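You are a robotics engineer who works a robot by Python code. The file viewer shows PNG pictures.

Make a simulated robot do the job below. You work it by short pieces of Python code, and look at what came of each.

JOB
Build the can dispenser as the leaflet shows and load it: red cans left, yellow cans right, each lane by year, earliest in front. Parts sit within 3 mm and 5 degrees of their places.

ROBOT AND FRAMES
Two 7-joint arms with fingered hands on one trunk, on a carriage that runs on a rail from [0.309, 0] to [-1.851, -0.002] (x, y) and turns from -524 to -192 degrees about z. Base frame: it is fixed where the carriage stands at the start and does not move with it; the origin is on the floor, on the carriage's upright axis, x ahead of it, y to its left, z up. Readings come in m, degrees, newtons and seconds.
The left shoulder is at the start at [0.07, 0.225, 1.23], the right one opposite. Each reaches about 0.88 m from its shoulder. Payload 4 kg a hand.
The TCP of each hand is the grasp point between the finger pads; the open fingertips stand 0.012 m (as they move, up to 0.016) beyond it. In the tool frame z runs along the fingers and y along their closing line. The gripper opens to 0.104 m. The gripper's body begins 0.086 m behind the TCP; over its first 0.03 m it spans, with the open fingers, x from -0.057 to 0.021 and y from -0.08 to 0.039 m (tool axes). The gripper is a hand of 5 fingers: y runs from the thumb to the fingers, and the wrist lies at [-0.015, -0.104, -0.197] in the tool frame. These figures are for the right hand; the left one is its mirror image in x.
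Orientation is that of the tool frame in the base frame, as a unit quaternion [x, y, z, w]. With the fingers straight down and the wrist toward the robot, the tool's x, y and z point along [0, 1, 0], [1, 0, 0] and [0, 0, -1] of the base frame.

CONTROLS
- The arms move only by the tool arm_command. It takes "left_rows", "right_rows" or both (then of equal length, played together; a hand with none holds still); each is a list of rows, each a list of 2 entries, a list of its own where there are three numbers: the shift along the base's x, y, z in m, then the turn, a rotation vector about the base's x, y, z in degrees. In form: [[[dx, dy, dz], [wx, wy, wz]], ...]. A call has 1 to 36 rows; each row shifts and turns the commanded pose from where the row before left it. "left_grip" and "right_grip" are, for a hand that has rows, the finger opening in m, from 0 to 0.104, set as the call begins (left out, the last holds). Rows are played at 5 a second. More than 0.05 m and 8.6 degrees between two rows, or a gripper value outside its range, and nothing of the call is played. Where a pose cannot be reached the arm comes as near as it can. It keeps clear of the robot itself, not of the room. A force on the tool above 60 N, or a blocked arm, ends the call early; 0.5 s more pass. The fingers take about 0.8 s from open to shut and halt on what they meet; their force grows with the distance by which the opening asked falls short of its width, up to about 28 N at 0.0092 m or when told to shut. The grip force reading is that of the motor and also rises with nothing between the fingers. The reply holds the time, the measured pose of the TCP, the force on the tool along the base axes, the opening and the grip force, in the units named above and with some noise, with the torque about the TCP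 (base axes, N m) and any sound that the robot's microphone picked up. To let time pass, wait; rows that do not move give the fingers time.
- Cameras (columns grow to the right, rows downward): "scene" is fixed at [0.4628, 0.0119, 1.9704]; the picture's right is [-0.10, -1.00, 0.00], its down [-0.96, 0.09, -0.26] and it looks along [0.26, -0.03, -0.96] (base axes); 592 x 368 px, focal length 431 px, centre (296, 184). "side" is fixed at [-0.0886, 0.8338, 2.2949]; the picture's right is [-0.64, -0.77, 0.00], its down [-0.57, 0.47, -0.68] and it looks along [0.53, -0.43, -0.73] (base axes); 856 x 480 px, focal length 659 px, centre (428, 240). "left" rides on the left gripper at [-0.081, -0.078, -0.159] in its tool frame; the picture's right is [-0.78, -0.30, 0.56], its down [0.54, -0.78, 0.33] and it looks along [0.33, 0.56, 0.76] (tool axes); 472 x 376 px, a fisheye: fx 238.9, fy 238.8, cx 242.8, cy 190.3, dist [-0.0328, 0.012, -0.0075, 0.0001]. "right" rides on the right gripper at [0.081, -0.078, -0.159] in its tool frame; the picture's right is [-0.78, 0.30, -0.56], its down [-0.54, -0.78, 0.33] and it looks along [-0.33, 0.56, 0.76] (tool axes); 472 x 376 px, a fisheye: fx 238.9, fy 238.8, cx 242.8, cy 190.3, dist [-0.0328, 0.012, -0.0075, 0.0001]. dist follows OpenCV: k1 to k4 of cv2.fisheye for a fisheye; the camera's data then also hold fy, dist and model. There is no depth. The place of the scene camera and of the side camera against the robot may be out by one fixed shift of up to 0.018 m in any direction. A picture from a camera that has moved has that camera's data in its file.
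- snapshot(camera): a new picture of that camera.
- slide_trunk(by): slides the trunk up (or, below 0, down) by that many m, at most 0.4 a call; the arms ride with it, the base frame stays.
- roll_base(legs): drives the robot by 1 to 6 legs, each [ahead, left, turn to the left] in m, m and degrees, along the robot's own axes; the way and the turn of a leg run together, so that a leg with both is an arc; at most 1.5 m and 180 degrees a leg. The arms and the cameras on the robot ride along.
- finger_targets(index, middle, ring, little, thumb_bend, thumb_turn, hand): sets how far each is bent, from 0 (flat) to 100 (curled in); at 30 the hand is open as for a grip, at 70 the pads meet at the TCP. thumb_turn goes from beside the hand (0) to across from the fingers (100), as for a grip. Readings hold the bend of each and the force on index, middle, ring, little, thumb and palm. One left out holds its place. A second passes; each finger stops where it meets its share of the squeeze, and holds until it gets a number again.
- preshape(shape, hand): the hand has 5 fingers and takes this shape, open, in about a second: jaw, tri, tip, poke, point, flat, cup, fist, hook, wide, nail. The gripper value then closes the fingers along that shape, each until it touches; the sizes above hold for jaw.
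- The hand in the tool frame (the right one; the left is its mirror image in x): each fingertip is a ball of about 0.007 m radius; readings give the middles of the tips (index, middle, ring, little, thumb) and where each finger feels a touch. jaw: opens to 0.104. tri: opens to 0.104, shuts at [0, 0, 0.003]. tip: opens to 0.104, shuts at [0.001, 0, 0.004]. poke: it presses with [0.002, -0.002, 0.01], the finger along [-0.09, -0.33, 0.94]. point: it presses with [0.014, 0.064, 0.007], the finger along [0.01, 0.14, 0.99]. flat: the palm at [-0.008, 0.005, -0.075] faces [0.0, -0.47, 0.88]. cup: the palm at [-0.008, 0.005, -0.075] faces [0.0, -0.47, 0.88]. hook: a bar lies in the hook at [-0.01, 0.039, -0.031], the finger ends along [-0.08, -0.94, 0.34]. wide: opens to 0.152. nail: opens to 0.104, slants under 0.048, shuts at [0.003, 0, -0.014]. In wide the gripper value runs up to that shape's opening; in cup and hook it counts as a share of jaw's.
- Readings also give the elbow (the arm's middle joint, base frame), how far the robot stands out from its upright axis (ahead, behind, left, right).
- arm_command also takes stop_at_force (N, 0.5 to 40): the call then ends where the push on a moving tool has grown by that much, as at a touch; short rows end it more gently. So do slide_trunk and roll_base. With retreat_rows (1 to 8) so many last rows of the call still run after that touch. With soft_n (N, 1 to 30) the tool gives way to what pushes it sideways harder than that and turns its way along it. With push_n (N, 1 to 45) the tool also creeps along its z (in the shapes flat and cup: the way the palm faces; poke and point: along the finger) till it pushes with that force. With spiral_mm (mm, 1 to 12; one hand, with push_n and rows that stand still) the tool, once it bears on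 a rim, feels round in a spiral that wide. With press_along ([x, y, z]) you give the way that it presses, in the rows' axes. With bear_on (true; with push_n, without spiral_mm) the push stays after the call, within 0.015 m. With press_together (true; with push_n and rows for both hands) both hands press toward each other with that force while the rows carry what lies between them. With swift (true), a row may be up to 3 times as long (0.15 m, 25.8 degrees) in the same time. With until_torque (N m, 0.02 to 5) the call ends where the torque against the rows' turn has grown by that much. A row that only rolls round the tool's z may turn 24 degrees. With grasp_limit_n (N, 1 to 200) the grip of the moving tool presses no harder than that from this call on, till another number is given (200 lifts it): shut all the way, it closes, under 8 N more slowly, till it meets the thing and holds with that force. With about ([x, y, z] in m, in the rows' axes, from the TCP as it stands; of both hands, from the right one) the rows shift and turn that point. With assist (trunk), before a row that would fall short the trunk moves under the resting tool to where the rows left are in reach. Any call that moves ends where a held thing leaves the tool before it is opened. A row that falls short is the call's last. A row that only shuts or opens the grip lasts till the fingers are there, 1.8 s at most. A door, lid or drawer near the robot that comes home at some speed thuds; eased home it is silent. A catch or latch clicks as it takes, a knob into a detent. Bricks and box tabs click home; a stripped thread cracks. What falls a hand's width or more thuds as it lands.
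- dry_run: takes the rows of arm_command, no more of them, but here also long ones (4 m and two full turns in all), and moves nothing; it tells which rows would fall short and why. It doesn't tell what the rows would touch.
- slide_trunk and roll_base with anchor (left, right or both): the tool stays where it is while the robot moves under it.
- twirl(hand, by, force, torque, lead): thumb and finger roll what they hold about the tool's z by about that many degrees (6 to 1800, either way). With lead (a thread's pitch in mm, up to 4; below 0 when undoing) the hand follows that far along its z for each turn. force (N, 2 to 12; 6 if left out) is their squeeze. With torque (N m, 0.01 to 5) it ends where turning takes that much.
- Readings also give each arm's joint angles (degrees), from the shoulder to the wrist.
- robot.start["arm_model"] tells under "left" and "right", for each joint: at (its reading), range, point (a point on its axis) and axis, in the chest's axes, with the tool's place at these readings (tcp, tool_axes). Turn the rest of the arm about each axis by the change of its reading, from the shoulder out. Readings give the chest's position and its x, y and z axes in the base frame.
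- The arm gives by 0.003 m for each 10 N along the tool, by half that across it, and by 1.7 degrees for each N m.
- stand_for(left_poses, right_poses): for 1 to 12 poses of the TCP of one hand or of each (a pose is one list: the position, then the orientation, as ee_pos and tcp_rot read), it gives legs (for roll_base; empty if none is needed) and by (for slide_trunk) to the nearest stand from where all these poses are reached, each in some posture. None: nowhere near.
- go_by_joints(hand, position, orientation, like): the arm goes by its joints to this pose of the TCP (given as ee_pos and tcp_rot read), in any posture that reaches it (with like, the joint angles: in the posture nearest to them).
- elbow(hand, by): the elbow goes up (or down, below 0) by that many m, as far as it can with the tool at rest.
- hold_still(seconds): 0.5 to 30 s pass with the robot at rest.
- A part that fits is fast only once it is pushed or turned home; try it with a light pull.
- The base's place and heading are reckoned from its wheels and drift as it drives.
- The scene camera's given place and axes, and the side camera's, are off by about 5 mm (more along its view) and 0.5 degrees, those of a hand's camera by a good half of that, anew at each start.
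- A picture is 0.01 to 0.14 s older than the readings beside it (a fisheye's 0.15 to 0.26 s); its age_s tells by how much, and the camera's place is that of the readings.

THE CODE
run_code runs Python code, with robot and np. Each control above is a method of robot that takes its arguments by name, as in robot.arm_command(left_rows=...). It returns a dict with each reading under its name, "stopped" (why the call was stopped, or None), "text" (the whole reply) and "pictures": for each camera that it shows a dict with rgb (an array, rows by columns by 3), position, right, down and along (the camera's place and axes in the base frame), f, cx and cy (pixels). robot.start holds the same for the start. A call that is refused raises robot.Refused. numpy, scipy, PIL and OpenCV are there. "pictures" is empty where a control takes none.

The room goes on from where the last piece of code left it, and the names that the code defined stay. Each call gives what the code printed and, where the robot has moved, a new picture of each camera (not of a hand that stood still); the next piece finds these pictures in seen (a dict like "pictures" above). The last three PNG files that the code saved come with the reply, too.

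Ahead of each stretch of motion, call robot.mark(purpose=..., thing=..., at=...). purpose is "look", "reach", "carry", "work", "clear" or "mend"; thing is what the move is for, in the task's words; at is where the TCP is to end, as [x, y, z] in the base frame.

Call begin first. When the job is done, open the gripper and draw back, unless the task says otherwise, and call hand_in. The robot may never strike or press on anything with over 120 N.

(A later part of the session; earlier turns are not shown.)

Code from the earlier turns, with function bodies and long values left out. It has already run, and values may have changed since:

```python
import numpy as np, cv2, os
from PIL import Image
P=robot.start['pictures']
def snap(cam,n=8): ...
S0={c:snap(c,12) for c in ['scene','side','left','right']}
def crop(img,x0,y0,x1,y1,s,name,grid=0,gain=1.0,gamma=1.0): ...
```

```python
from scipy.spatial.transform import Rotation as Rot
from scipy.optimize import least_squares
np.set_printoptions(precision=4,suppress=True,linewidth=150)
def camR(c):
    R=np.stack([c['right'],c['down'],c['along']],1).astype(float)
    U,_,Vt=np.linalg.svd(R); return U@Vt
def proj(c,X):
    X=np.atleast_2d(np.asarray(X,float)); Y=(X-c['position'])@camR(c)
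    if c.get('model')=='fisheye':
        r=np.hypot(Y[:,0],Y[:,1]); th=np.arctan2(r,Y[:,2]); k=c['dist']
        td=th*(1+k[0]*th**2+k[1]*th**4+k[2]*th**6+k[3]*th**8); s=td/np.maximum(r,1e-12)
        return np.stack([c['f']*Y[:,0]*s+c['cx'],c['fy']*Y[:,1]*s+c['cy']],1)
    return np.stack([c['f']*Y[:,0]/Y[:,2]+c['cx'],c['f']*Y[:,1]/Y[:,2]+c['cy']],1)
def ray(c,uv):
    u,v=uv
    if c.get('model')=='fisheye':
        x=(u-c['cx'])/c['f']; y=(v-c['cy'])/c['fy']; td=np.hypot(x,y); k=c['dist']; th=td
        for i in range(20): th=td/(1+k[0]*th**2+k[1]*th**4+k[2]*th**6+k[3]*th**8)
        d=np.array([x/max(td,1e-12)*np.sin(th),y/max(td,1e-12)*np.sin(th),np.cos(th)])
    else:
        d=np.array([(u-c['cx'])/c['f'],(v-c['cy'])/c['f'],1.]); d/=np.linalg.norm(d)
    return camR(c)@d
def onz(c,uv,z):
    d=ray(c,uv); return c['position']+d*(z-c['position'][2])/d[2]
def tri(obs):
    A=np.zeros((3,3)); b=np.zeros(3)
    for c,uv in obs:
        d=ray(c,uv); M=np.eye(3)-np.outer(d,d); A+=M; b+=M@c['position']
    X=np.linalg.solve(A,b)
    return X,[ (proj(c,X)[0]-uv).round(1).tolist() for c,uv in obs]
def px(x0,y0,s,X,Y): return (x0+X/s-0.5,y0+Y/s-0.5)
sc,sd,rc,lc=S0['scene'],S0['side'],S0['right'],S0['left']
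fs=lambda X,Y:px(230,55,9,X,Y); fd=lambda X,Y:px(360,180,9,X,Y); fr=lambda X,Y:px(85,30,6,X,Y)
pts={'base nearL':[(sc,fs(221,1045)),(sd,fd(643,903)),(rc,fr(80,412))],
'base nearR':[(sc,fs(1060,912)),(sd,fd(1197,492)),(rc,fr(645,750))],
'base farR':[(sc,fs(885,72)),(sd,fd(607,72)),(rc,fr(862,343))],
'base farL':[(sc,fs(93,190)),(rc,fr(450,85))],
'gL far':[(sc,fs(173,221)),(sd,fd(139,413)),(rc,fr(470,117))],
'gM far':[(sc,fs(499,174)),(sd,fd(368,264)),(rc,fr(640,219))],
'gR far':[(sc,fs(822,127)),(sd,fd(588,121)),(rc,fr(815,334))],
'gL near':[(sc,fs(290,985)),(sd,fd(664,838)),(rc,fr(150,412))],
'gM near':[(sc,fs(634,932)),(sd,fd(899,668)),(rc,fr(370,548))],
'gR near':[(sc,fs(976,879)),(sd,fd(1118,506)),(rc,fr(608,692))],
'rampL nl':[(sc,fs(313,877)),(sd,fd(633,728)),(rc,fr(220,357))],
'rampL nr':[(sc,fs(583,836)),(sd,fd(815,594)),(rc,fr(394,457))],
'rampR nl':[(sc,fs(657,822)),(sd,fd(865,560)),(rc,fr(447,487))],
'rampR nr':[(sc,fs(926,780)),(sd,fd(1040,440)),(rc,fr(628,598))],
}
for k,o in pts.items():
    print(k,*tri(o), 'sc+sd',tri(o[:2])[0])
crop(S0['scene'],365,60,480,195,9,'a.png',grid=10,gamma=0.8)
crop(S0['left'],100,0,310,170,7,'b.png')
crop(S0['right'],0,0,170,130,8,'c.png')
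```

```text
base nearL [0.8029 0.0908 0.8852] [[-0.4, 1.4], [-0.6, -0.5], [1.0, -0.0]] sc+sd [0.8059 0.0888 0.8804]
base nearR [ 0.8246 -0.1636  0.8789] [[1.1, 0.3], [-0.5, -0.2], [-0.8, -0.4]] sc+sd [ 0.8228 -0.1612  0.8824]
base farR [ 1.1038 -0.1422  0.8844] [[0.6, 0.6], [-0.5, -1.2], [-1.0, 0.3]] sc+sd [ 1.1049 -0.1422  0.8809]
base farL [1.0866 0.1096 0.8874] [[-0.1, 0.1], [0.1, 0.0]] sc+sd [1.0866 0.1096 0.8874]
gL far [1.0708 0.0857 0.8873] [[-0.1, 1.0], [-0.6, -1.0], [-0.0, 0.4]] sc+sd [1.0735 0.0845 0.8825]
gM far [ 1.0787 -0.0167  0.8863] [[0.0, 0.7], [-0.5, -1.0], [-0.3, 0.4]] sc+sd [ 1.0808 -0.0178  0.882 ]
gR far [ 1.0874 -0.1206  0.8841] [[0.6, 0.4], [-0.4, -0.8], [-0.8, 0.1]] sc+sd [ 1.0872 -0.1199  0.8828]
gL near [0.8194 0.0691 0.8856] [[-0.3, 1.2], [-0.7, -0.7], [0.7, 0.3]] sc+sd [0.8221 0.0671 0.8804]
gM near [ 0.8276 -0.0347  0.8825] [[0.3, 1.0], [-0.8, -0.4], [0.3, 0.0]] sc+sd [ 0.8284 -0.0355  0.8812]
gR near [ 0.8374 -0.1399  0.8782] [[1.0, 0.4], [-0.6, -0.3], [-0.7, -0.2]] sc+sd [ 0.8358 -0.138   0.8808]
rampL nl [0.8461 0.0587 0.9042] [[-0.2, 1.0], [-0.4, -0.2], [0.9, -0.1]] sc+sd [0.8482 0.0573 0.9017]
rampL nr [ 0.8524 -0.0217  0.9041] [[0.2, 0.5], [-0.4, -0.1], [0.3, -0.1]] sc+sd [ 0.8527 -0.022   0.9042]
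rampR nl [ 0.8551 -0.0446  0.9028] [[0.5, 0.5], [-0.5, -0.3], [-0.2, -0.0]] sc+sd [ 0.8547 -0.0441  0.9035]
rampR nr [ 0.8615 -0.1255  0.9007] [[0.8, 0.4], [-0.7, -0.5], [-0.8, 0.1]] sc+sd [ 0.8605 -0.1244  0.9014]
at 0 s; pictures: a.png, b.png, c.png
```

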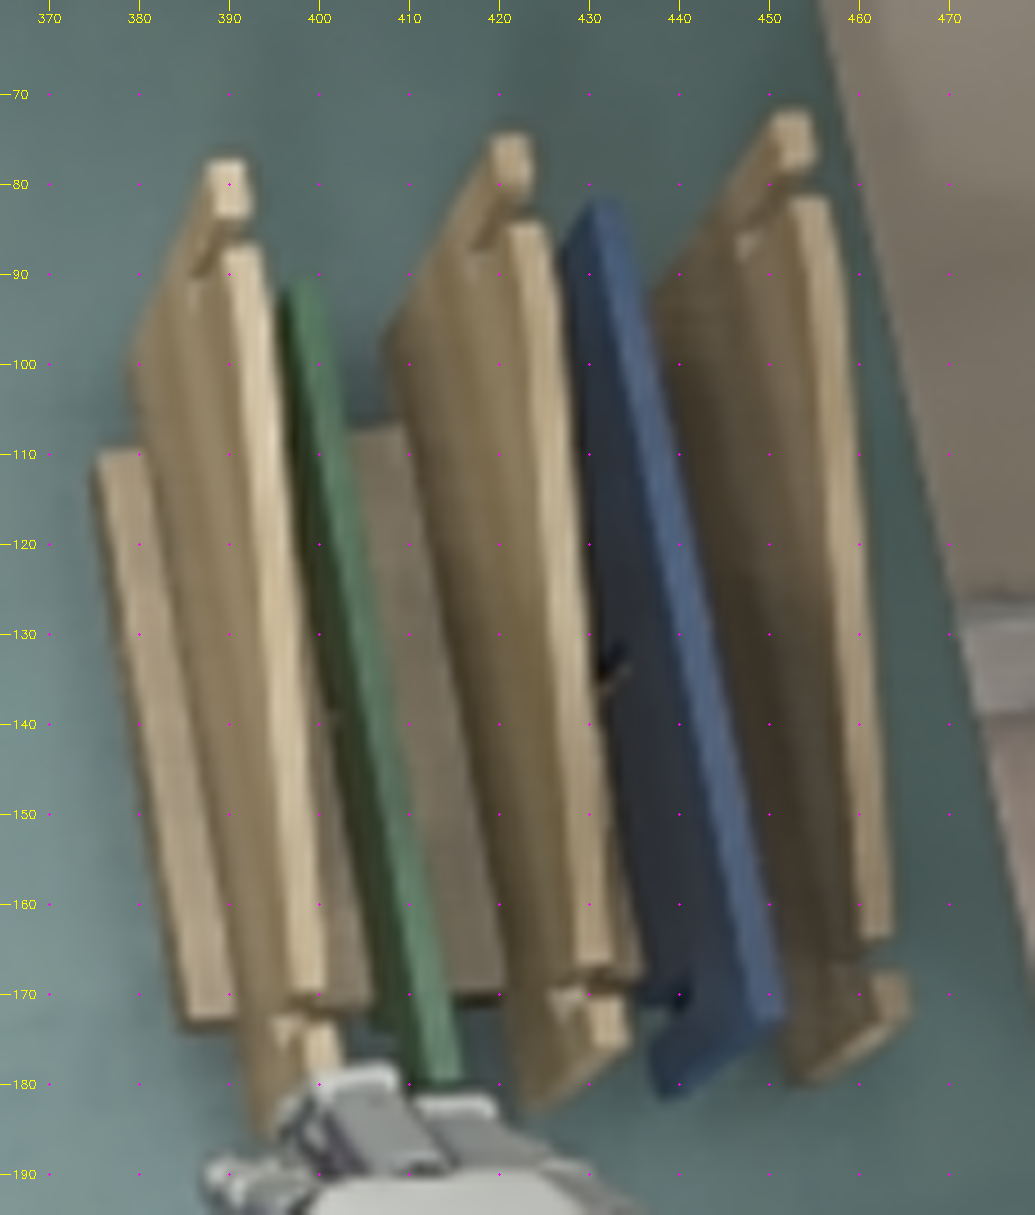

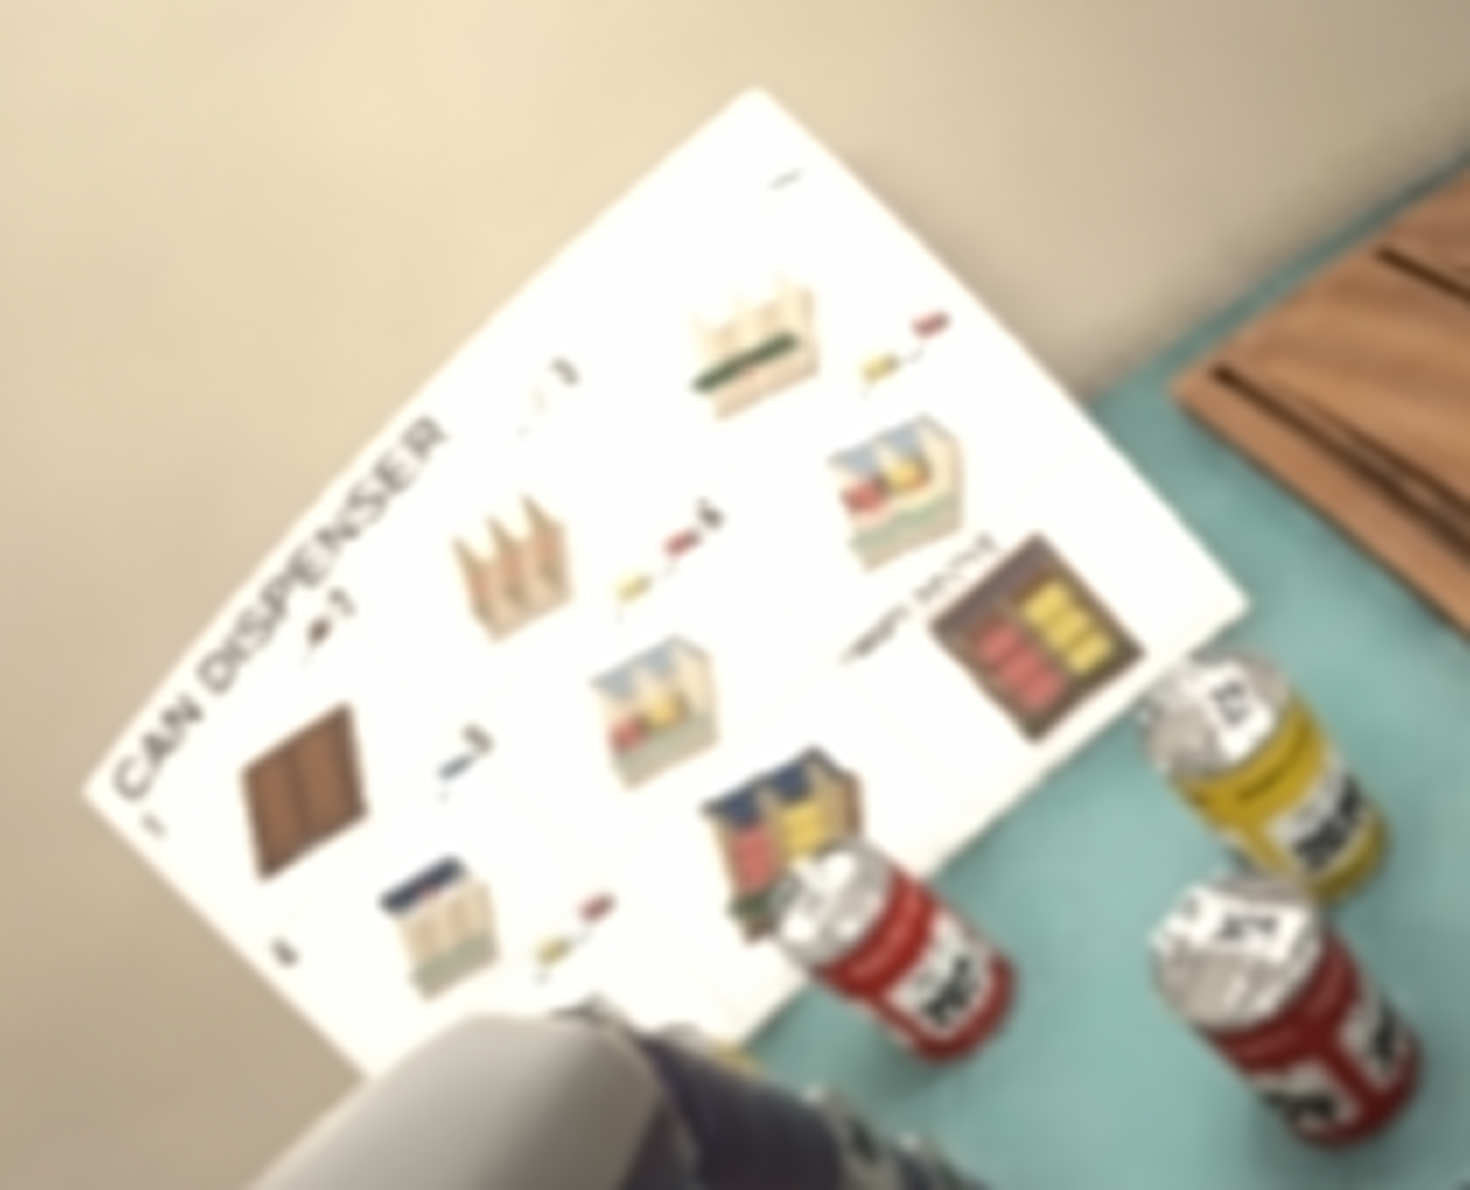

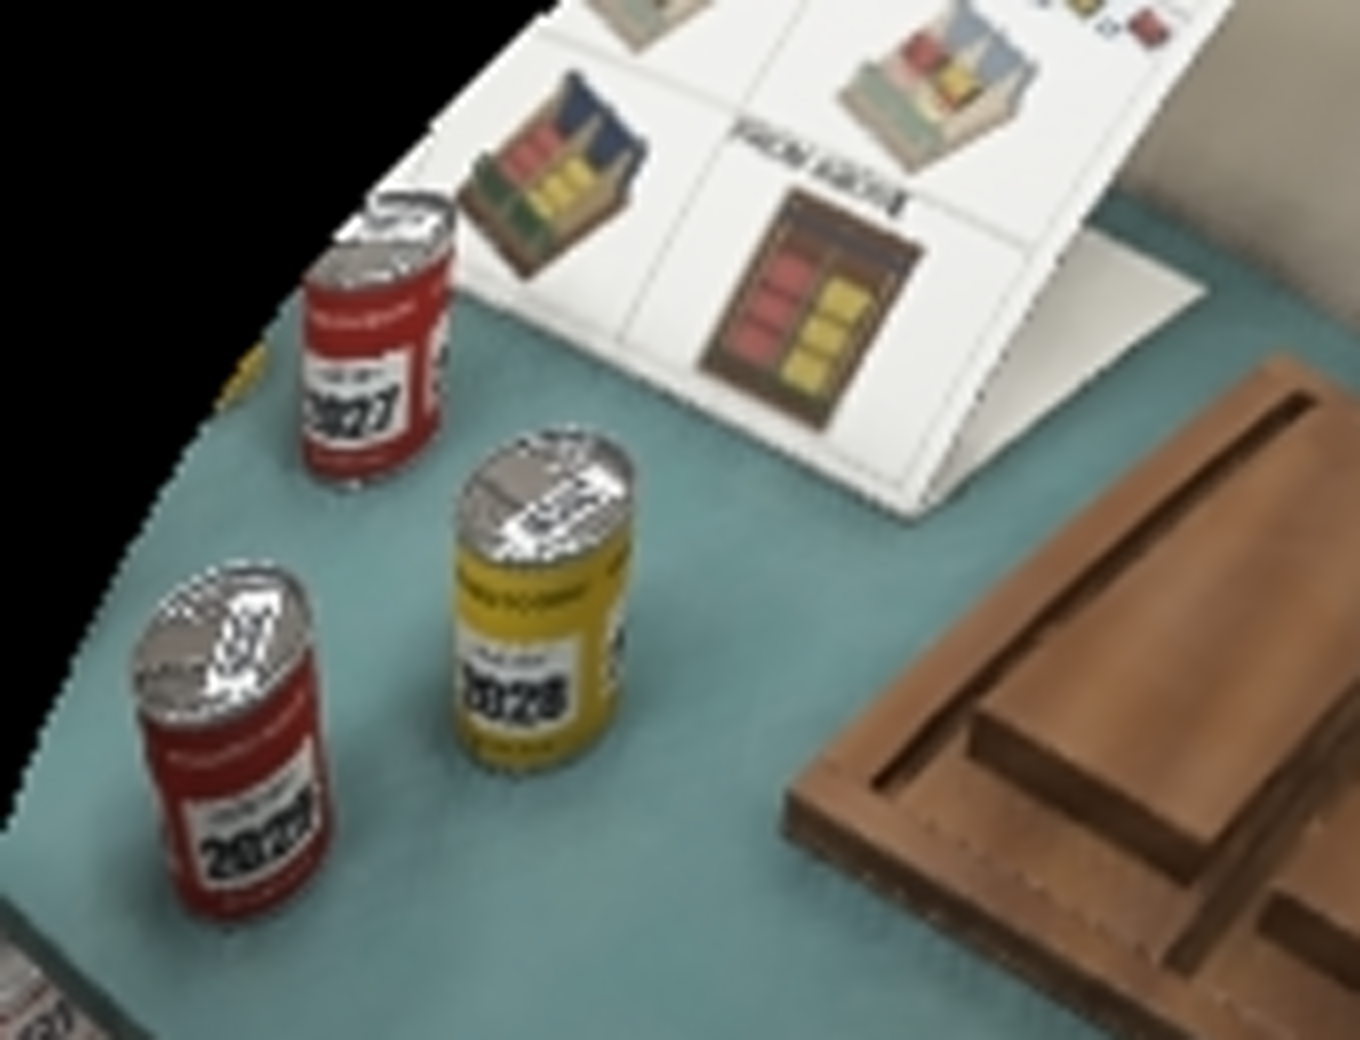

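```python
ga=lambda X,Y:px(0,15,6,X,Y); gb=lambda X,Y:px(200,165,6,X,Y)
Lsc=np.array([ga(75,240),ga(1229,60),ga(1383,697),ga(447,858)],np.float32)
Lsd=np.array([gb(43,543),gb(873,48),gb(1126,617),gb(388,1148)],np.float32)
L3=np.array([tri([(sc,a),(sd,b)])[0] for a,b in zip(Lsc,Lsd)]); print(L3, np.linalg.norm(L3-np.roll(L3,1,0),axis=1))
W,H=1600,1130
dst=np.array([[0,0],[W,0],[W,H],[0,H]],np.float32)
for nm,c,L in (('a',sc,Lsc),('b',sd,Lsd)):
    Hm=cv2.getPerspectiveTransform(L,dst)
    im=cv2.warpPerspective(c['avg'],Hm,(W,H),flags=cv2.INTER_LANCZOS4).clip(0,255).astype(np.uint8)
    Image.fromarray(im).save(nm+'.png')
A=crop(sc,42,65,90,100,16,None,gain=1.5); B=crop(sd,230,248,270,288,14,None,gain=1.5)
Image.fromarray(np.hstack([A,B])).save('c.png')
```

```text
[[1.0429 0.5806 1.1318]
 [1.0822 0.1587 1.127 ]
 [0.9312 0.1475 0.865 ]
 [0.8918 0.5686 0.8692]] [0.3032 0.4238 0.3026 0.423 ]
at 0 s; pictures: a.png, b.png, c.png
```

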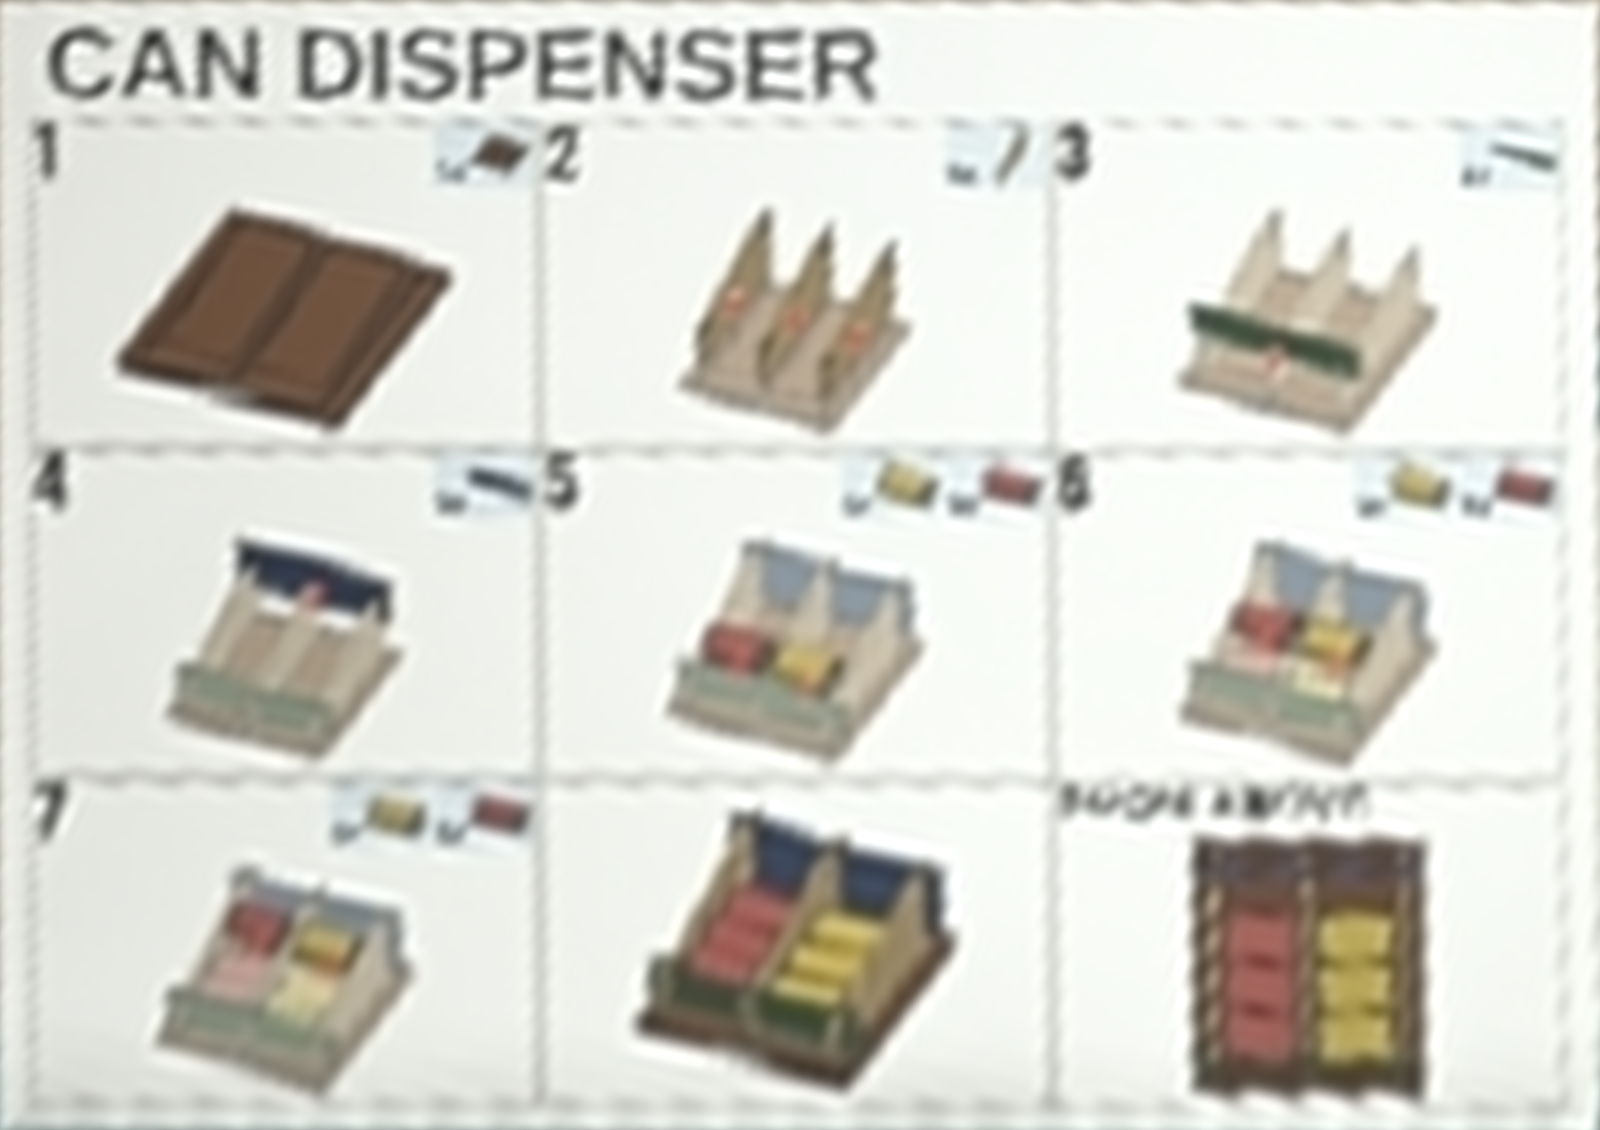

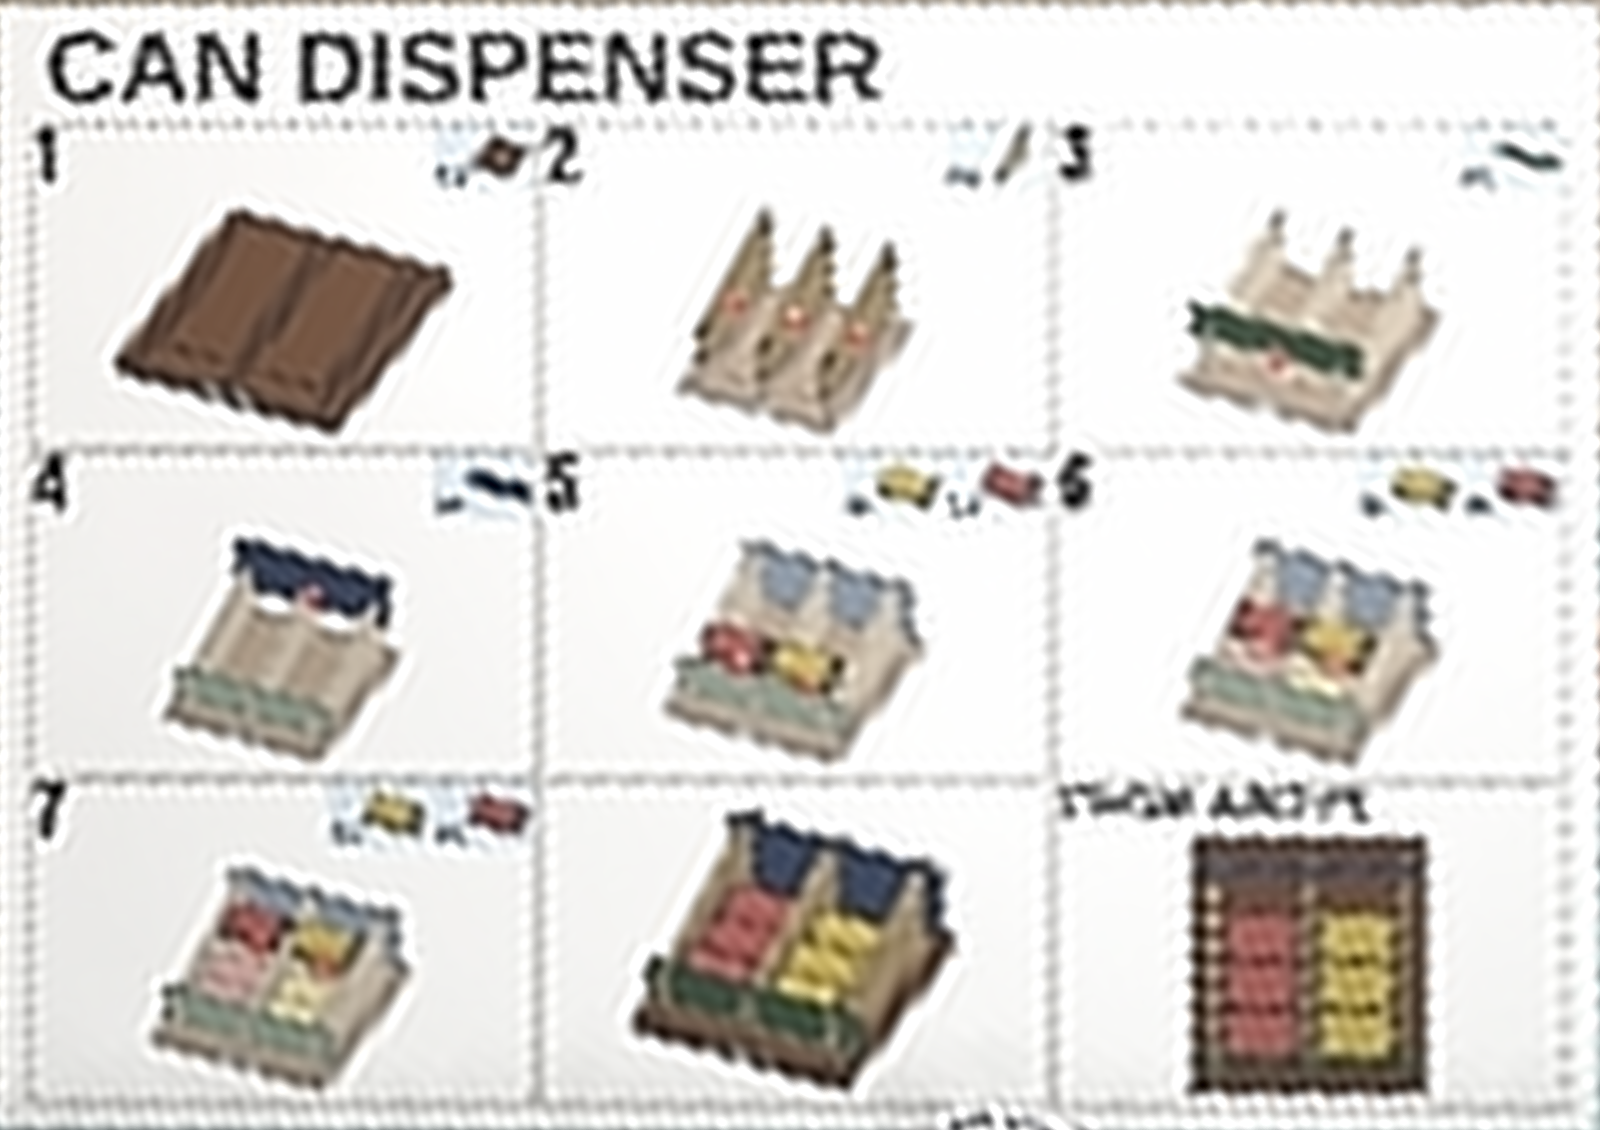

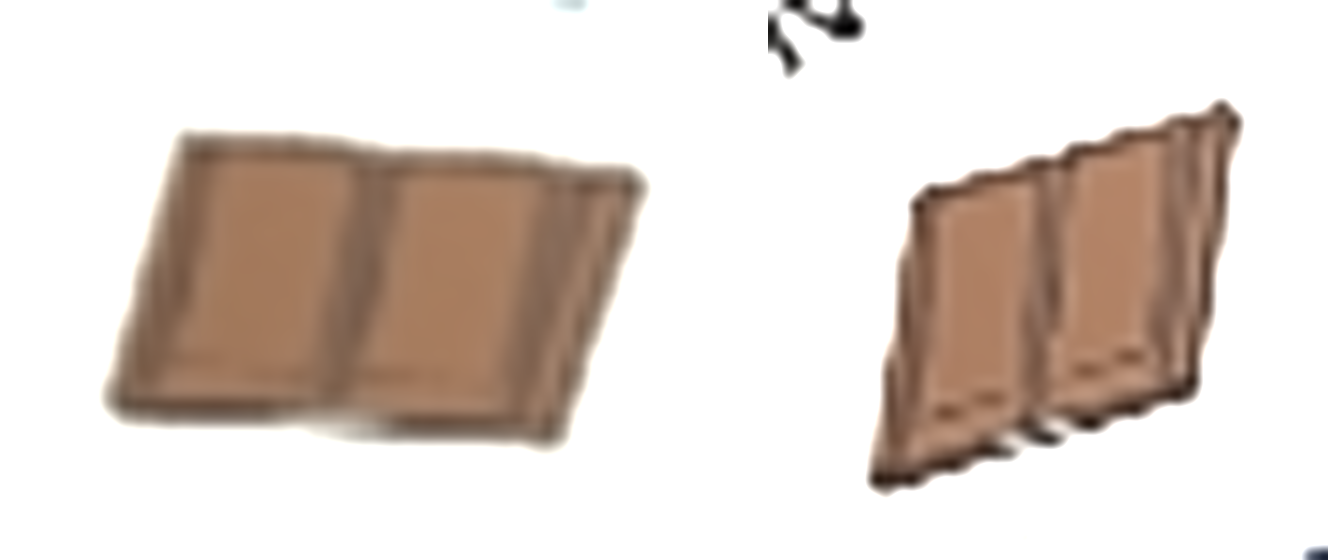

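```python
hs=lambda X,Y:px(365,60,9,X,Y); hd=lambda X,Y:px(470,130,9,X,Y)
pts={'d1 backtop c':[(sc,hs(226,160)),(sd,hd(148,298)),(rc,fr(1168,520))],
'd1 slotB back c':[(sc,hs(233,218)),(sd,hd(180,323))],
'd1 slotB front c':[(sc,hs(241,246)),(sd,hd(204,339)),(rc,fr(1153,562))],
'd1 slotF back c':[(sc,hs(308,991)),(sd,hd(620,780)),(rc,fr(921,1025))],
'd1 slotF front c':[(sc,hs(319,1025)),(sd,hd(645,797)),(rc,fr(908,1048))],
'd1 fronttop c':[(sd,hd(676,822)),(rc,fr(899,1088))],
'd1 frontbot L':[(sd,hd(634,976)),(rc,fr(783,1135))],
'd1 backbot L':[(sc,hs(127,368)),(sd,hd(118,576))],
'd1 slotB bot':[(sc,hs(197,283)),(sd,hd(176,422))],
'd2 backtop c':[(sc,hs(510,134)),(sd,hd(323,200))],
'd2 fronttop c':[(sc,hs(613,1046)),(sd,hd(847,709))],
'd2 frontbot L':[(sc,hs(520,1118)),(sd,hd(806,868)),(rc,fr(958,1241))],
'd3 backtop c':[(sc,hs(790,111)),(sd,hd(487,109))],
'd3 frontbot L':[(sc,hs(787,1089)),(sd,hd(960,760))],
'blue fronttop c':[(sc,hs(770,1022)),(sd,hd(930,628))],
'blue frontbot L':[(sc,hs(656,1101)),(sd,hd(882,815))],
'green fronttop c':[(sd,hd(748,810)),(rc,fr(957,1162))],
'green frontbot L':[(sd,hd(722,922)),(rc,fr(873,1190))],
'rack nearL top':[(sc,hs(185,1018)),(sd,hd(533,912)),(rc,fr(797,1026))],
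'rack farL top':[(sc,hs(97,453)),(sd,hd(158,622)),(rc,fr(940,684))],
}
for k,o in pts.items():
    print(k,*tri(o), 'first2',tri(o[:2])[0])
print('table corners', tri([(sc,(453,40.5)),(sd,(499.3,138.5))]), tri([(sc,(488,209)),(sd,(614.5,219.5))]), tri([(sc,(65,250)),(sd,(311,433))]))
cs=lambda X,Y:px(75,140,9,X,Y); cd=lambda X,Y:px(300,265,9,X,Y)
cans={'R27':(cs(703,178),cd(452,347)),'Y27':(cs(375,280),cd(226,562)),'R28':(cs(180,620),cd(254,878)),'Y29':(cs(575,648),cd(617,708)),'Y28':(cs(1250,287),cd(960,185)),'R29':(cs(1143,615),cd(1060,437))}
for k,(a,b) in cans.items(): print(k,tri([(sc,a),(sd,b)]))
```

```text
d1 backtop c [ 0.9829 -0.2771  0.9951] [[0.8, 0.3], [0.2, -1.7], [-2.4, -0.1]] first2 [ 0.9865 -0.2782  0.9868]
d1 slotB back c [ 0.9685 -0.2768  0.9879] [[0.2, 0.4], [-0.3, -0.2]] first2 [ 0.9685 -0.2768  0.9879]
d1 slotB front c [ 0.9574 -0.2785  0.9923] [[1.1, 0.3], [0.1, -1.4], [-2.3, -0.2]] first2 [ 0.9595 -0.2784  0.9865]
d1 slotF back c [ 0.7586 -0.2832  0.9293] [[2.3, 0.3], [0.1, -0.3], [-2.5, -1.8]] first2 [ 0.7568 -0.2771  0.9344]
d1 slotF front c [ 0.7485 -0.2837  0.9287] [[1.9, 0.4], [-0.0, -0.2], [-1.8, -1.5]] first2 [ 0.7472 -0.279   0.9328]
d1 fronttop c [ 0.7464 -0.3005  0.9066] [[0.1, 0.1], [0.1, -0.2]] first2 [ 0.7464 -0.3005  0.9066]
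d1 frontbot L [ 0.7416 -0.2902  0.8412] [[0.7, 0.7], [0.5, -1.2]] first2 [ 0.7416 -0.2902  0.8412]
d1 backbot L [ 0.9841 -0.2726  0.8633] [[0.3, 0.5], [-0.4, -0.2]] first2 [ 0.9841 -0.2726  0.8633]
d1 slotB bot [ 0.9687 -0.2765  0.945 ] [[0.6, 1.1], [-0.9, -0.5]] first2 [ 0.9687 -0.2765  0.945 ]
d2 backtop c [ 0.9863 -0.3593  0.987 ] [[0.4, 0.7], [-0.6, -0.3]] first2 [ 0.9863 -0.3593  0.987 ]
d2 fronttop c [ 0.7334 -0.3597  0.9326] [[0.5, 0.6], [-0.6, -0.1]] first2 [ 0.7334 -0.3597  0.9326]
d2 frontbot L [ 0.7318 -0.3592  0.8598] [[2.4, 0.8], [0.6, -0.3], [-2.4, -2.7]] first2 [ 0.7322 -0.3533  0.8629]
d3 backtop c [ 0.9875 -0.4406  0.9844] [[0.4, 0.7], [-0.6, -0.3]] first2 [ 0.9875 -0.4406  0.9844]
d3 frontbot L [ 0.7345 -0.4341  0.8608] [[0.4, 0.4], [-0.4, -0.1]] first2 [ 0.7345 -0.4341  0.8608]
blue fronttop c [ 0.7338 -0.3991  0.9446] [[0.2, 0.2], [-0.3, -0.0]] first2 [ 0.7338 -0.3991  0.9446]
blue frontbot L [ 0.735  -0.3956  0.8585] [[0.4, 0.4], [-0.5, -0.1]] first2 [ 0.735  -0.3956  0.8585]
green fronttop c [ 0.7512 -0.3471  0.8771] [[0.4, 0.4], [0.3, -0.7]] first2 [ 0.7512 -0.3471  0.8771]
green frontbot L [ 0.7446 -0.3372  0.834 ] [[0.7, 0.6], [0.3, -1.0]] first2 [ 0.7446 -0.3372  0.834 ]
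rack nearL top [ 0.77   -0.2633  0.8686] [[2.5, 0.7], [-0.1, 0.4], [-1.5, -2.4]] first2 [ 0.7673 -0.2557  0.8787]
rack farL top [ 0.9512 -0.2596  0.8738] [[1.4, 0.6], [-0.6, -0.4], [-1.0, -0.5]] first2 [ 0.9488 -0.2561  0.8776]
table corners (array([ 1.1702, -0.5283,  0.8397]), [[-0.1, -0.1], [0.1, 0.1]]) (array([ 0.6515, -0.5208,  0.8453]), [[0.4, 0.3], [-0.4, -0.0]]) (array([0.6461, 0.5889, 0.8541]), [[0.9, 1.4], [-1.5, -0.9]])
R27 (array([0.8378, 0.3337, 0.9474]), [[0.6, 1.1], [-1.0, -0.7]])
Y27 (array([0.8172, 0.4243, 0.9462]), [[0.7, 1.1], [-1.0, -0.7]])
R28 (array([0.7261, 0.4751, 0.9469]), [[0.6, 1.0], [-1.0, -0.6]])
Y29 (array([0.7083, 0.3694, 0.9469]), [[0.6, 0.9], [-0.9, -0.6]])
Y28 (array([0.7928, 0.1847, 0.9456]), [[0.5, 0.8], [-0.8, -0.5]])
R29 (array([0.7041, 0.2182, 0.9435]), [[0.4, 0.7], [-0.7, -0.4]])
at 0 s; pictures: none, as the robot has not moved
```

```python
AM=robot.start['arm_model']
R0=np.array([[0,1,0],[1,0,0],[0,0,-1.]]).T
def Rz(a): return Rot.from_euler('z',a,degrees=True).as_matrix()
def Rx(a): return Rot.from_euler('x',a,degrees=True).as_matrix()
def Ry(a): return Rot.from_euler('y',a,degrees=True).as_matrix()
def rodr(ax,a):
    x,y,z=ax; K=np.array([[0,-z,y],[z,0,-x],[-y,x,0]]); return np.eye(3)+np.sin(a)*K+(1-np.cos(a))*K@K
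def fk(hand,q):
    m=AM[hand]; R=np.eye(3); t=np.zeros(3); pts=[]; axs=[]
    for i in range(7):
        ax=np.array(m['axis'][i]); ax/=np.linalg.norm(ax); p=np.array(m['point'][i])
        pts.append(R@p+t); axs.append(R@ax)
        Ri=rodr(ax,np.radians(q[i]-m['at'][i])); t=t+R@(p-Ri@p); R=R@Ri
    return R@np.array(m['tcp'])+t, R@np.array(m['tool_axes']).T, np.array(pts), np.array(axs)
def ik(hand,p,Rm,q0,chest,it=80):
    rg=np.array(AM[hand]['range']); mid=rg.mean(1); half=(rg[:,1]-rg[:,0])/2; q=np.array(q0,float)
    for k in range(it):
        t,R,pts,axs=fk(hand,q)
        e=np.r_[p-chest-t,0.3*Rot.from_matrix(Rm@R.T).as_rotvec()]
        J=np.vstack([np.cross(axs,t-pts).T,0.3*axs.T])
        Ji=J.T@np.linalg.inv(J@J.T+1e-4*np.eye(6))
        z=-0.15*((q-mid)/half)**5*(k<it-10)
        dq=Ji@e+(np.eye(7)-Ji@J)@z
        dq*=min(1,0.3/np.abs(dq).max())
        q=np.clip(q+np.degrees(dq),rg[:,0]+1,rg[:,1]-1)
    t,R,pts,axs=fk(hand,q)
    return q,np.linalg.norm(p-chest-t),np.degrees(np.linalg.norm(Rot.from_matrix(Rm@R.T).as_rotvec())),pts+chest
def follow(hand,q,way,chest,n=10,show=True):
    t,R,_,_=fk(hand,q); p=t+chest
    for (p1,R1) in way:
        rv=Rot.from_matrix(R1@R.T).as_rotvec(); worst=0
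        for s in np.linspace(0,1,n+1)[1:]:
            q,ep,er,pts=ik(hand,p+(np.array(p1)-p)*s,Rot.from_rotvec(rv*s).as_matrix()@R,q,chest,25); worst=max(worst,ep+er*0.005)
        if show: print(np.round(p1,3),q.round(0),'err %.3f'%worst,'elbow',pts[3].round(2),'wrist',pts[5].round(2))
        p,R=np.array(p1),R1
    return q
qR=robot.start['right_joint angles']; qL=robot.start['left_joint angles']
for cx,cz in ((0.30,1.23),(0.30,1.35)):
  ch=np.array([cx,0,cz]); print('chest',ch)
  print('pick -90'); follow('right',qR,[([0.88,-0.28,0.95],Rz(-90)@R0),([0.9,-0.15,1.08],R0),([0.93,0.075,0.96],Rz(94)@R0),([0.9,-0.15,1.08],R0),([0.88,-0.44,0.95],Rz(-90)@R0),([0.9,-0.25,1.08],R0),([0.93,-0.13,0.96],Rz(94)@R0)],ch)
  print('pick +90'); follow('right',qR,[([0.88,-0.28,0.95],Rz(90)@R0),([0.9,-0.15,1.08],R0),([0.93,0.075,0.96],Rz(-86)@R0),([0.9,-0.15,1.08],R0),([0.88,-0.44,0.95],Rz(90)@R0),([0.9,-0.25,1.08],R0),([0.93,-0.13,0.96],Rz(-86)@R0)],ch)
def quat(R): return Rot.from_matrix(R).as_quat().tolist()
print(robot.stand_for(right_poses=[[0.88,-0.28,0.95]+quat(Rz(-90)@R0),[0.88,-0.44,0.95]+quat(Rz(-90)@R0),[0.93,0.075,0.96]+quat(Rz(94)@R0),[1.06,-0.02,0.93]+quat(Rz(4)@R0)])['text'])
```

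```text
chest [0.3  0.   1.23]
pick -90
[ 0.88 -0.28  0.95] [  99.   33. -117.   88. -104.   98.  -36.] err 0.000 elbow [ 0.66 -0.4   1.26] wrist [ 0.87 -0.18  1.15]
[ 0.9  -0.15  1.08] [ 104.   42.  -99.  105. -114.   71. -111.] err 0.000 elbow [ 0.63 -0.44  1.29] wrist [ 0.8  -0.16  1.28]
[0.93  0.075 0.96 ] [  77.   -5.  -63.   31.  -88.   75. -171.] err 0.422 elbow [ 0.7  -0.18  1.16] wrist [ 0.98 -0.02  1.16]
[ 0.9  -0.15  1.08] [ 103.   42.  -98.  105. -115.   72. -112.] err 0.308 elbow [ 0.63 -0.44  1.29] wrist [ 0.8  -0.16  1.28]
[ 0.88 -0.44  0.95] [  94.   52. -110.   85. -117.   94.  -55.] err 0.000 elbow [ 0.59 -0.48  1.24] wrist [ 0.87 -0.34  1.15]
[ 0.9  -0.25  1.08] [ 100.   56.  -94.  106. -113.   69. -125.] err 0.000 elbow [ 0.57 -0.5   1.26] wrist [ 0.8  -0.27  1.28]
[ 0.93 -0.13  0.96] [  70.   19.  -53.   47.  -89.   87. -171.] err 0.462 elbow [ 0.68 -0.32  1.13] wrist [ 0.99 -0.22  1.16]
pick +90
[ 0.88 -0.28  0.95] [  60.   37.  -42.   61.  -89.   93. -171.] err 0.477 elbow [ 0.62 -0.42  1.1 ] wrist [ 0.93 -0.38  1.15]
[ 0.9  -0.15  1.08] [ 101.   42.  -96.  105. -116.   73. -112.] err 0.402 elbow [ 0.63 -0.44  1.28] wrist [ 0.8  -0.16  1.28]
[0.93  0.075 0.96 ] [  83.  -22. -105.    3. -110.  105.  -57.] err 0.220 elbow [ 0.67 -0.08  1.19] wrist [0.97 0.04 1.15]
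[ 0.9  -0.15  1.08] [ 116.  -22.  -75.    3.  -80.   74. -171.] err 1.114 elbow [ 0.64 -0.08  1.37] wrist [0.91 0.04 1.5 ]
[ 0.88 -0.44  0.95] [ 135.  -22. -103.    3. -105.   92. -171.] err 1.185 elbow [ 0.59 -0.08  1.44] wrist [0.8  0.04 1.66]
[ 0.9  -0.25  1.08] [ 126.  -22.  -92.    3.  -93.  103. -171.] err 1.070 elbow [ 0.62 -0.08  1.41] wrist [0.86 0.04 1.58]
[ 0.93 -0.13  0.96] [  77.  -22. -107.    3. -108.   74. -170.] err 0.887 elbow [ 0.67 -0.08  1.15] wrist [0.96 0.04 1.08]
chest [0.3  0.   1.35]
pick -90
[ 0.88 -0.28  0.95] [  82.   30. -114.   78. -114.   91.  -34.] err 0.000 elbow [ 0.67 -0.38  1.3 ] wrist [ 0.87 -0.18  1.15]
[ 0.9  -0.15  1.08] [  90.   42. -102.  105. -130.   65. -104.] err 0.000 elbow [ 0.64 -0.44  1.34] wrist [ 0.8  -0.16  1.28]
[0.93  0.075 0.96 ] [  71.  -14.  -63.    7.  -84.   67. -171.] err 0.530 elbow [ 0.68 -0.13  1.25] wrist [ 0.97 -0.03  1.16]
[ 0.9  -0.15  1.08] [  88.   42. -100.  105. -130.   65. -105.] err 0.392 elbow [ 0.64 -0.44  1.34] wrist [ 0.8  -0.16  1.28]
[ 0.88 -0.44  0.95] [  78.   47. -107.   76. -123.   85.  -51.] err 0.000 elbow [ 0.61 -0.46  1.29] wrist [ 0.87 -0.34  1.15]
[ 0.9  -0.25  1.08] [  85.   56.  -96.  105. -128.   60. -119.] err 0.000 elbow [ 0.58 -0.49  1.33] wrist [ 0.8  -0.27  1.28]
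[ 0.93 -0.13  0.96] [  70.    5.  -55.   11.  -87.   78. -171.] err 0.606 elbow [ 0.69 -0.24  1.24] wrist [ 1.   -0.23  1.16]
pick +90
[ 0.88 -0.28  0.95] [  57.   29.  -47.   40.  -90.   83. -171.] err 0.575 elbow [ 0.63 -0.38  1.2 ] wrist [ 0.95 -0.38  1.15]
[ 0.9  -0.15  1.08] [  87.   42.  -99.  105. -131.   66. -106.] err 0.479 elbow [ 0.64 -0.44  1.33] wrist [ 0.8  -0.16  1.28]
[0.93  0.075 0.96 ] [  71.  -22. -106.    3. -116.   96.  -52.] err 0.216 elbow [ 0.66 -0.08  1.25] wrist [0.94 0.04 1.15]
[ 0.9  -0.15  1.08] [ 145.  -22.  -98.    3. -108.   80. -171.] err 1.593 elbow [ 0.55 -0.08  1.6 ] wrist [0.72 0.04 1.85]
[ 0.88 -0.44  0.95] [ 141.  -22.  -74.    3.  -80.   74. -171.] err 1.437 elbow [ 0.56 -0.08  1.59] wrist [0.75 0.04 1.82]
[ 0.9  -0.25  1.08] [ 144.  -22.  -76.    3.  -78.  114. -171.] err 1.344 elbow [ 0.55 -0.08  1.6 ] wrist [0.72 0.04 1.84]
[ 0.93 -0.13  0.96] [ 155.  -22.  -58.    3.  -63.  114. -171.] err 1.561 elbow [ 0.49 -0.08  1.63] wrist [0.62 0.04 1.9 ]
legs: [[0.309, 0.0003, 0.0], [0.0, 0.0, 30.0]]
by: 0.0
at 0 s; pictures: scene, side
```

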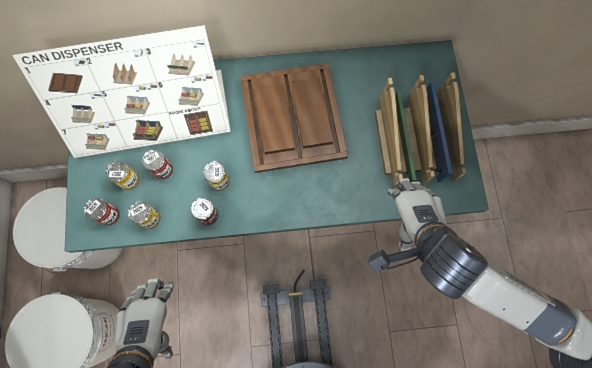

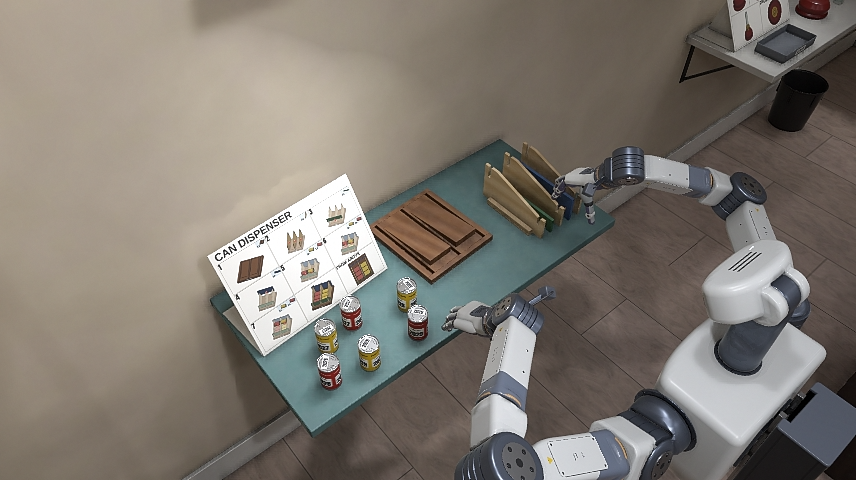

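```python
qR2=np.array(qR)+np.array([0,0,0,0,180,-2*qR[5],180])
print(fk('right',qR2)[:2])
for cx,cz in ((0.305,1.23),(0.305,1.15)):
  ch=np.array([cx,0,cz]); print('chest',ch)
  print('pick -90'); follow('right',qR2,[([0.88,-0.28,0.95],Rz(-90)@R0),([0.9,-0.15,1.08],R0),([0.93,0.075,0.96],Rz(94)@R0),([0.9,-0.15,1.08],R0),([0.88,-0.44,0.95],Rz(-90)@R0),([0.9,-0.25,1.08],R0),([0.93,-0.13,0.96],Rz(94)@R0),([0.88,-0.32,0.90],Rz(90)@R0),([1.06,-0.02,0.93],Rz(4)@R0),([0.85,-0.03,0.99],Rz(4)@R0)],ch)
print('left arm, cans')
ch=np.array([0.305,0,1.23])
def Rside(yaw,tilt): # left hand, tool x down, z along heading, tilted down
    R=np.array([[0,0,-1.],[0,1,0],[1,0,0]]).T
    return Rz(yaw)@Ry(tilt)@R
print(np.linalg.det(Rside(0,0)))
for yaw in (0,-30,-60):
  print(yaw); follow('left',qL,[([0.80,0.33,1.05],Rside(yaw,15)),([0.838,0.334,0.915],Rside(yaw,15)),([0.85,0.2,1.1],Rside(yaw,15)),([0.98,-0.07,1.05],Rz(4)@R0),([0.98,-0.07,0.92],Rz(4)@R0)],ch)
```

```text
(array([ 0.5817, -0.2031, -0.0723]), array([[-0.0004,  1.    ,  0.0005],
       [ 1.    ,  0.0004,  0.0006],
       [ 0.0006,  0.0005, -1.    ]]))
chest [0.305 0.    1.23 ]
pick -90
[ 0.88 -0.28  0.95] [  93.   35. -109.   89.   71. -103.  143.] err 0.000 elbow [ 0.66 -0.41  1.24] wrist [ 0.86 -0.18  1.15]
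[ 0.9  -0.15  1.08] [ 96.  43. -90. 106.  62. -77.  67.] err 0.000 elbow [ 0.64 -0.44  1.26] wrist [ 0.8  -0.17  1.28]
[0.93  0.075 0.96 ] [ 74.   4. -69.  50.  94. -72. -55.] err 0.000 elbow [ 0.7  -0.23  1.14] wrist [ 0.95 -0.03  1.16]
[ 0.9  -0.15  1.08] [ 88.  42. -79. 106.  58. -82.  63.] err 0.000 elbow [ 0.64 -0.44  1.22] wrist [ 0.8  -0.17  1.28]
[ 0.88 -0.44  0.95] [  85.   54.  -97.   86.   57. -100.  123.] err 0.000 elbow [ 0.59 -0.49  1.21] wrist [ 0.86 -0.34  1.15]
[ 0.9  -0.25  1.08] [ 90.  56. -82. 107.  64. -74.  53.] err 0.000 elbow [ 0.58 -0.5   1.23] wrist [ 0.8  -0.27  1.28]
[ 0.93 -0.13  0.96] [ 70.  29. -65.  64. 101. -79. -66.] err 0.000 elbow [ 0.67 -0.37  1.13] wrist [ 0.95 -0.23  1.16]
[ 0.88 -0.32  0.9 ] [ 58.  49. -57.  67. 105. -82. -81.] err 0.000 elbow [ 0.58 -0.47  1.11] wrist [ 0.89 -0.42  1.1 ]
[ 1.06 -0.02  0.93] [ 71.   5. -69.  48.  40. -62.  41.] err 0.000 elbow [ 0.7  -0.23  1.13] wrist [ 0.96 -0.04  1.13]
[ 0.85 -0.03  0.99] [ 80.  28. -86. 110.  45. -84.  79.] err 0.000 elbow [ 0.68 -0.37  1.18] wrist [ 0.75 -0.05  1.19]
chest [0.305 0.    1.15 ]
pick -90
[ 0.88 -0.28  0.95] [ 107.   35. -115.   91.   81. -104.  141.] err 0.000 elbow [ 0.65 -0.4   1.23] wrist [ 0.86 -0.18  1.15]
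[ 0.9  -0.15  1.08] [107.  42. -91. 103.  72. -80.  63.] err 0.000 elbow [ 0.63 -0.44  1.23] wrist [ 0.8  -0.17  1.28]
[0.93  0.075 0.96 ] [ 81.   5. -69.  52.  98. -76. -51.] err 0.000 elbow [ 0.71 -0.23  1.11] wrist [ 0.95 -0.03  1.16]
[ 0.9  -0.15  1.08] [102.  41. -84. 103.  70. -84.  61.] err 0.000 elbow [ 0.64 -0.43  1.21] wrist [ 0.8  -0.17  1.28]
[ 0.88 -0.44  0.95] [ 100.   54. -105.   88.   65. -103.  121.] err 0.000 elbow [ 0.59 -0.49  1.18] wrist [ 0.86 -0.34  1.15]
[ 0.9  -0.25  1.08] [103.  55. -85. 103.  73. -79.  50.] err 0.000 elbow [ 0.58 -0.49  1.2 ] wrist [ 0.8  -0.27  1.28]
[ 0.93 -0.13  0.96] [ 78.  30. -66.  65. 106. -84. -61.] err 0.000 elbow [ 0.67 -0.38  1.1 ] wrist [ 0.95 -0.23  1.16]
[ 0.88 -0.32  0.9 ] [ 67.  53. -62.  71. 110. -85. -75.] err 0.000 elbow [ 0.58 -0.49  1.07] wrist [ 0.89 -0.42  1.1 ]
[ 1.06 -0.02  0.93] [ 81.   7. -74.  52.  49. -68.  43.] err 0.000 elbow [ 0.71 -0.25  1.1 ] wrist [ 0.96 -0.04  1.13]
[ 0.85 -0.03  0.99] [ 96.  28. -90. 110.  59. -83.  80.] err 0.000 elbow [ 0.68 -0.37  1.18] wrist [ 0.75 -0.05  1.19]
left arm, cans
1.0
0
[0.8  0.33 1.05] [ -65.  122.   52.  143.   -4. -114.  171.] err 0.305 elbow [0.56 0.51 1.3 ] wrist [0.62 0.21 1.19]
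[0.838 0.334 0.915] [ -65.  131.   49.  132.  -15. -114.  171.] err 0.541 elbow [0.59 0.47 1.32] wrist [0.67 0.2  1.17]
[0.85 0.2  1.1 ] [ -65.  146.   67.  134.   12. -114.  171.] err 0.530 elbow [0.64 0.4  1.35] wrist [0.64 0.1  1.24]
[ 0.98 -0.07  1.05] [-65. 146.  69.  86.  70. -67.  90.] err 0.417 elbow [0.64 0.4  1.35] wrist [0.88 0.18 1.33]
[ 0.98 -0.07  0.92] [-65. 146.  58.  89.  59. -58. 106.] err 0.497 elbow [0.64 0.4  1.34] wrist [0.87 0.19 1.26]
-30
[0.8  0.33 1.05] [-15.  17.  19. 138.  15. -49.  90.] err 0.005 elbow [0.31 0.33 0.91] wrist [0.58 0.34 1.09]
[0.838 0.334 0.915] [-16.  11.  14. 115.  13. -24.  82.] err 0.000 elbow [0.3  0.29 0.9 ] wrist [0.62 0.34 0.95]
[0.85 0.2  1.1 ] [  5.   8.  -8. 139. -14. -68.  98.] err 0.000 elbow [0.43 0.27 0.9 ] wrist [0.63 0.21 1.14]
[ 0.98 -0.07  1.05] [ 81.  -0. -71.  66.  40. -87.  63.] err 0.000 elbow [0.71 0.21 1.18] wrist [ 0.87 -0.06  1.25]
[ 0.98 -0.07  0.92] [ 74.   0. -84.  62.  38. -73.  71.] err 0.000 elbow [0.7  0.21 1.14] wrist [ 0.87 -0.06  1.12]
-60
[0.8  0.33 1.05] [-15.  33.  28. 122.  76. -46.  49.] err 0.000 elbow [0.32 0.42 0.95] wrist [0.61 0.45 1.09]
[0.838 0.334 0.915] [ -8.  21.  22. 101.  84. -44.  19.] err 0.000 elbow [0.35 0.35 0.92] wrist [0.65 0.45 0.95]
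[0.85 0.2  1.1 ] [  6.  24.   7. 130.  42. -57.  75.] err 0.000 elbow [0.43 0.37 0.92] wrist [0.66 0.32 1.14]
[ 0.98 -0.07  1.05] [ 85.   1. -79.  66.  47. -83.  67.] err 0.000 elbow [0.71 0.21 1.21] wrist [ 0.87 -0.06  1.25]
[ 0.98 -0.07  0.92] [ 74.   0. -84.  62.  38. -73.  71.] err 0.000 elbow [0.7  0.21 1.14] wrist [ 0.87 -0.06  1.12]
at 0 s; pictures: none, as the robot has not moved
```

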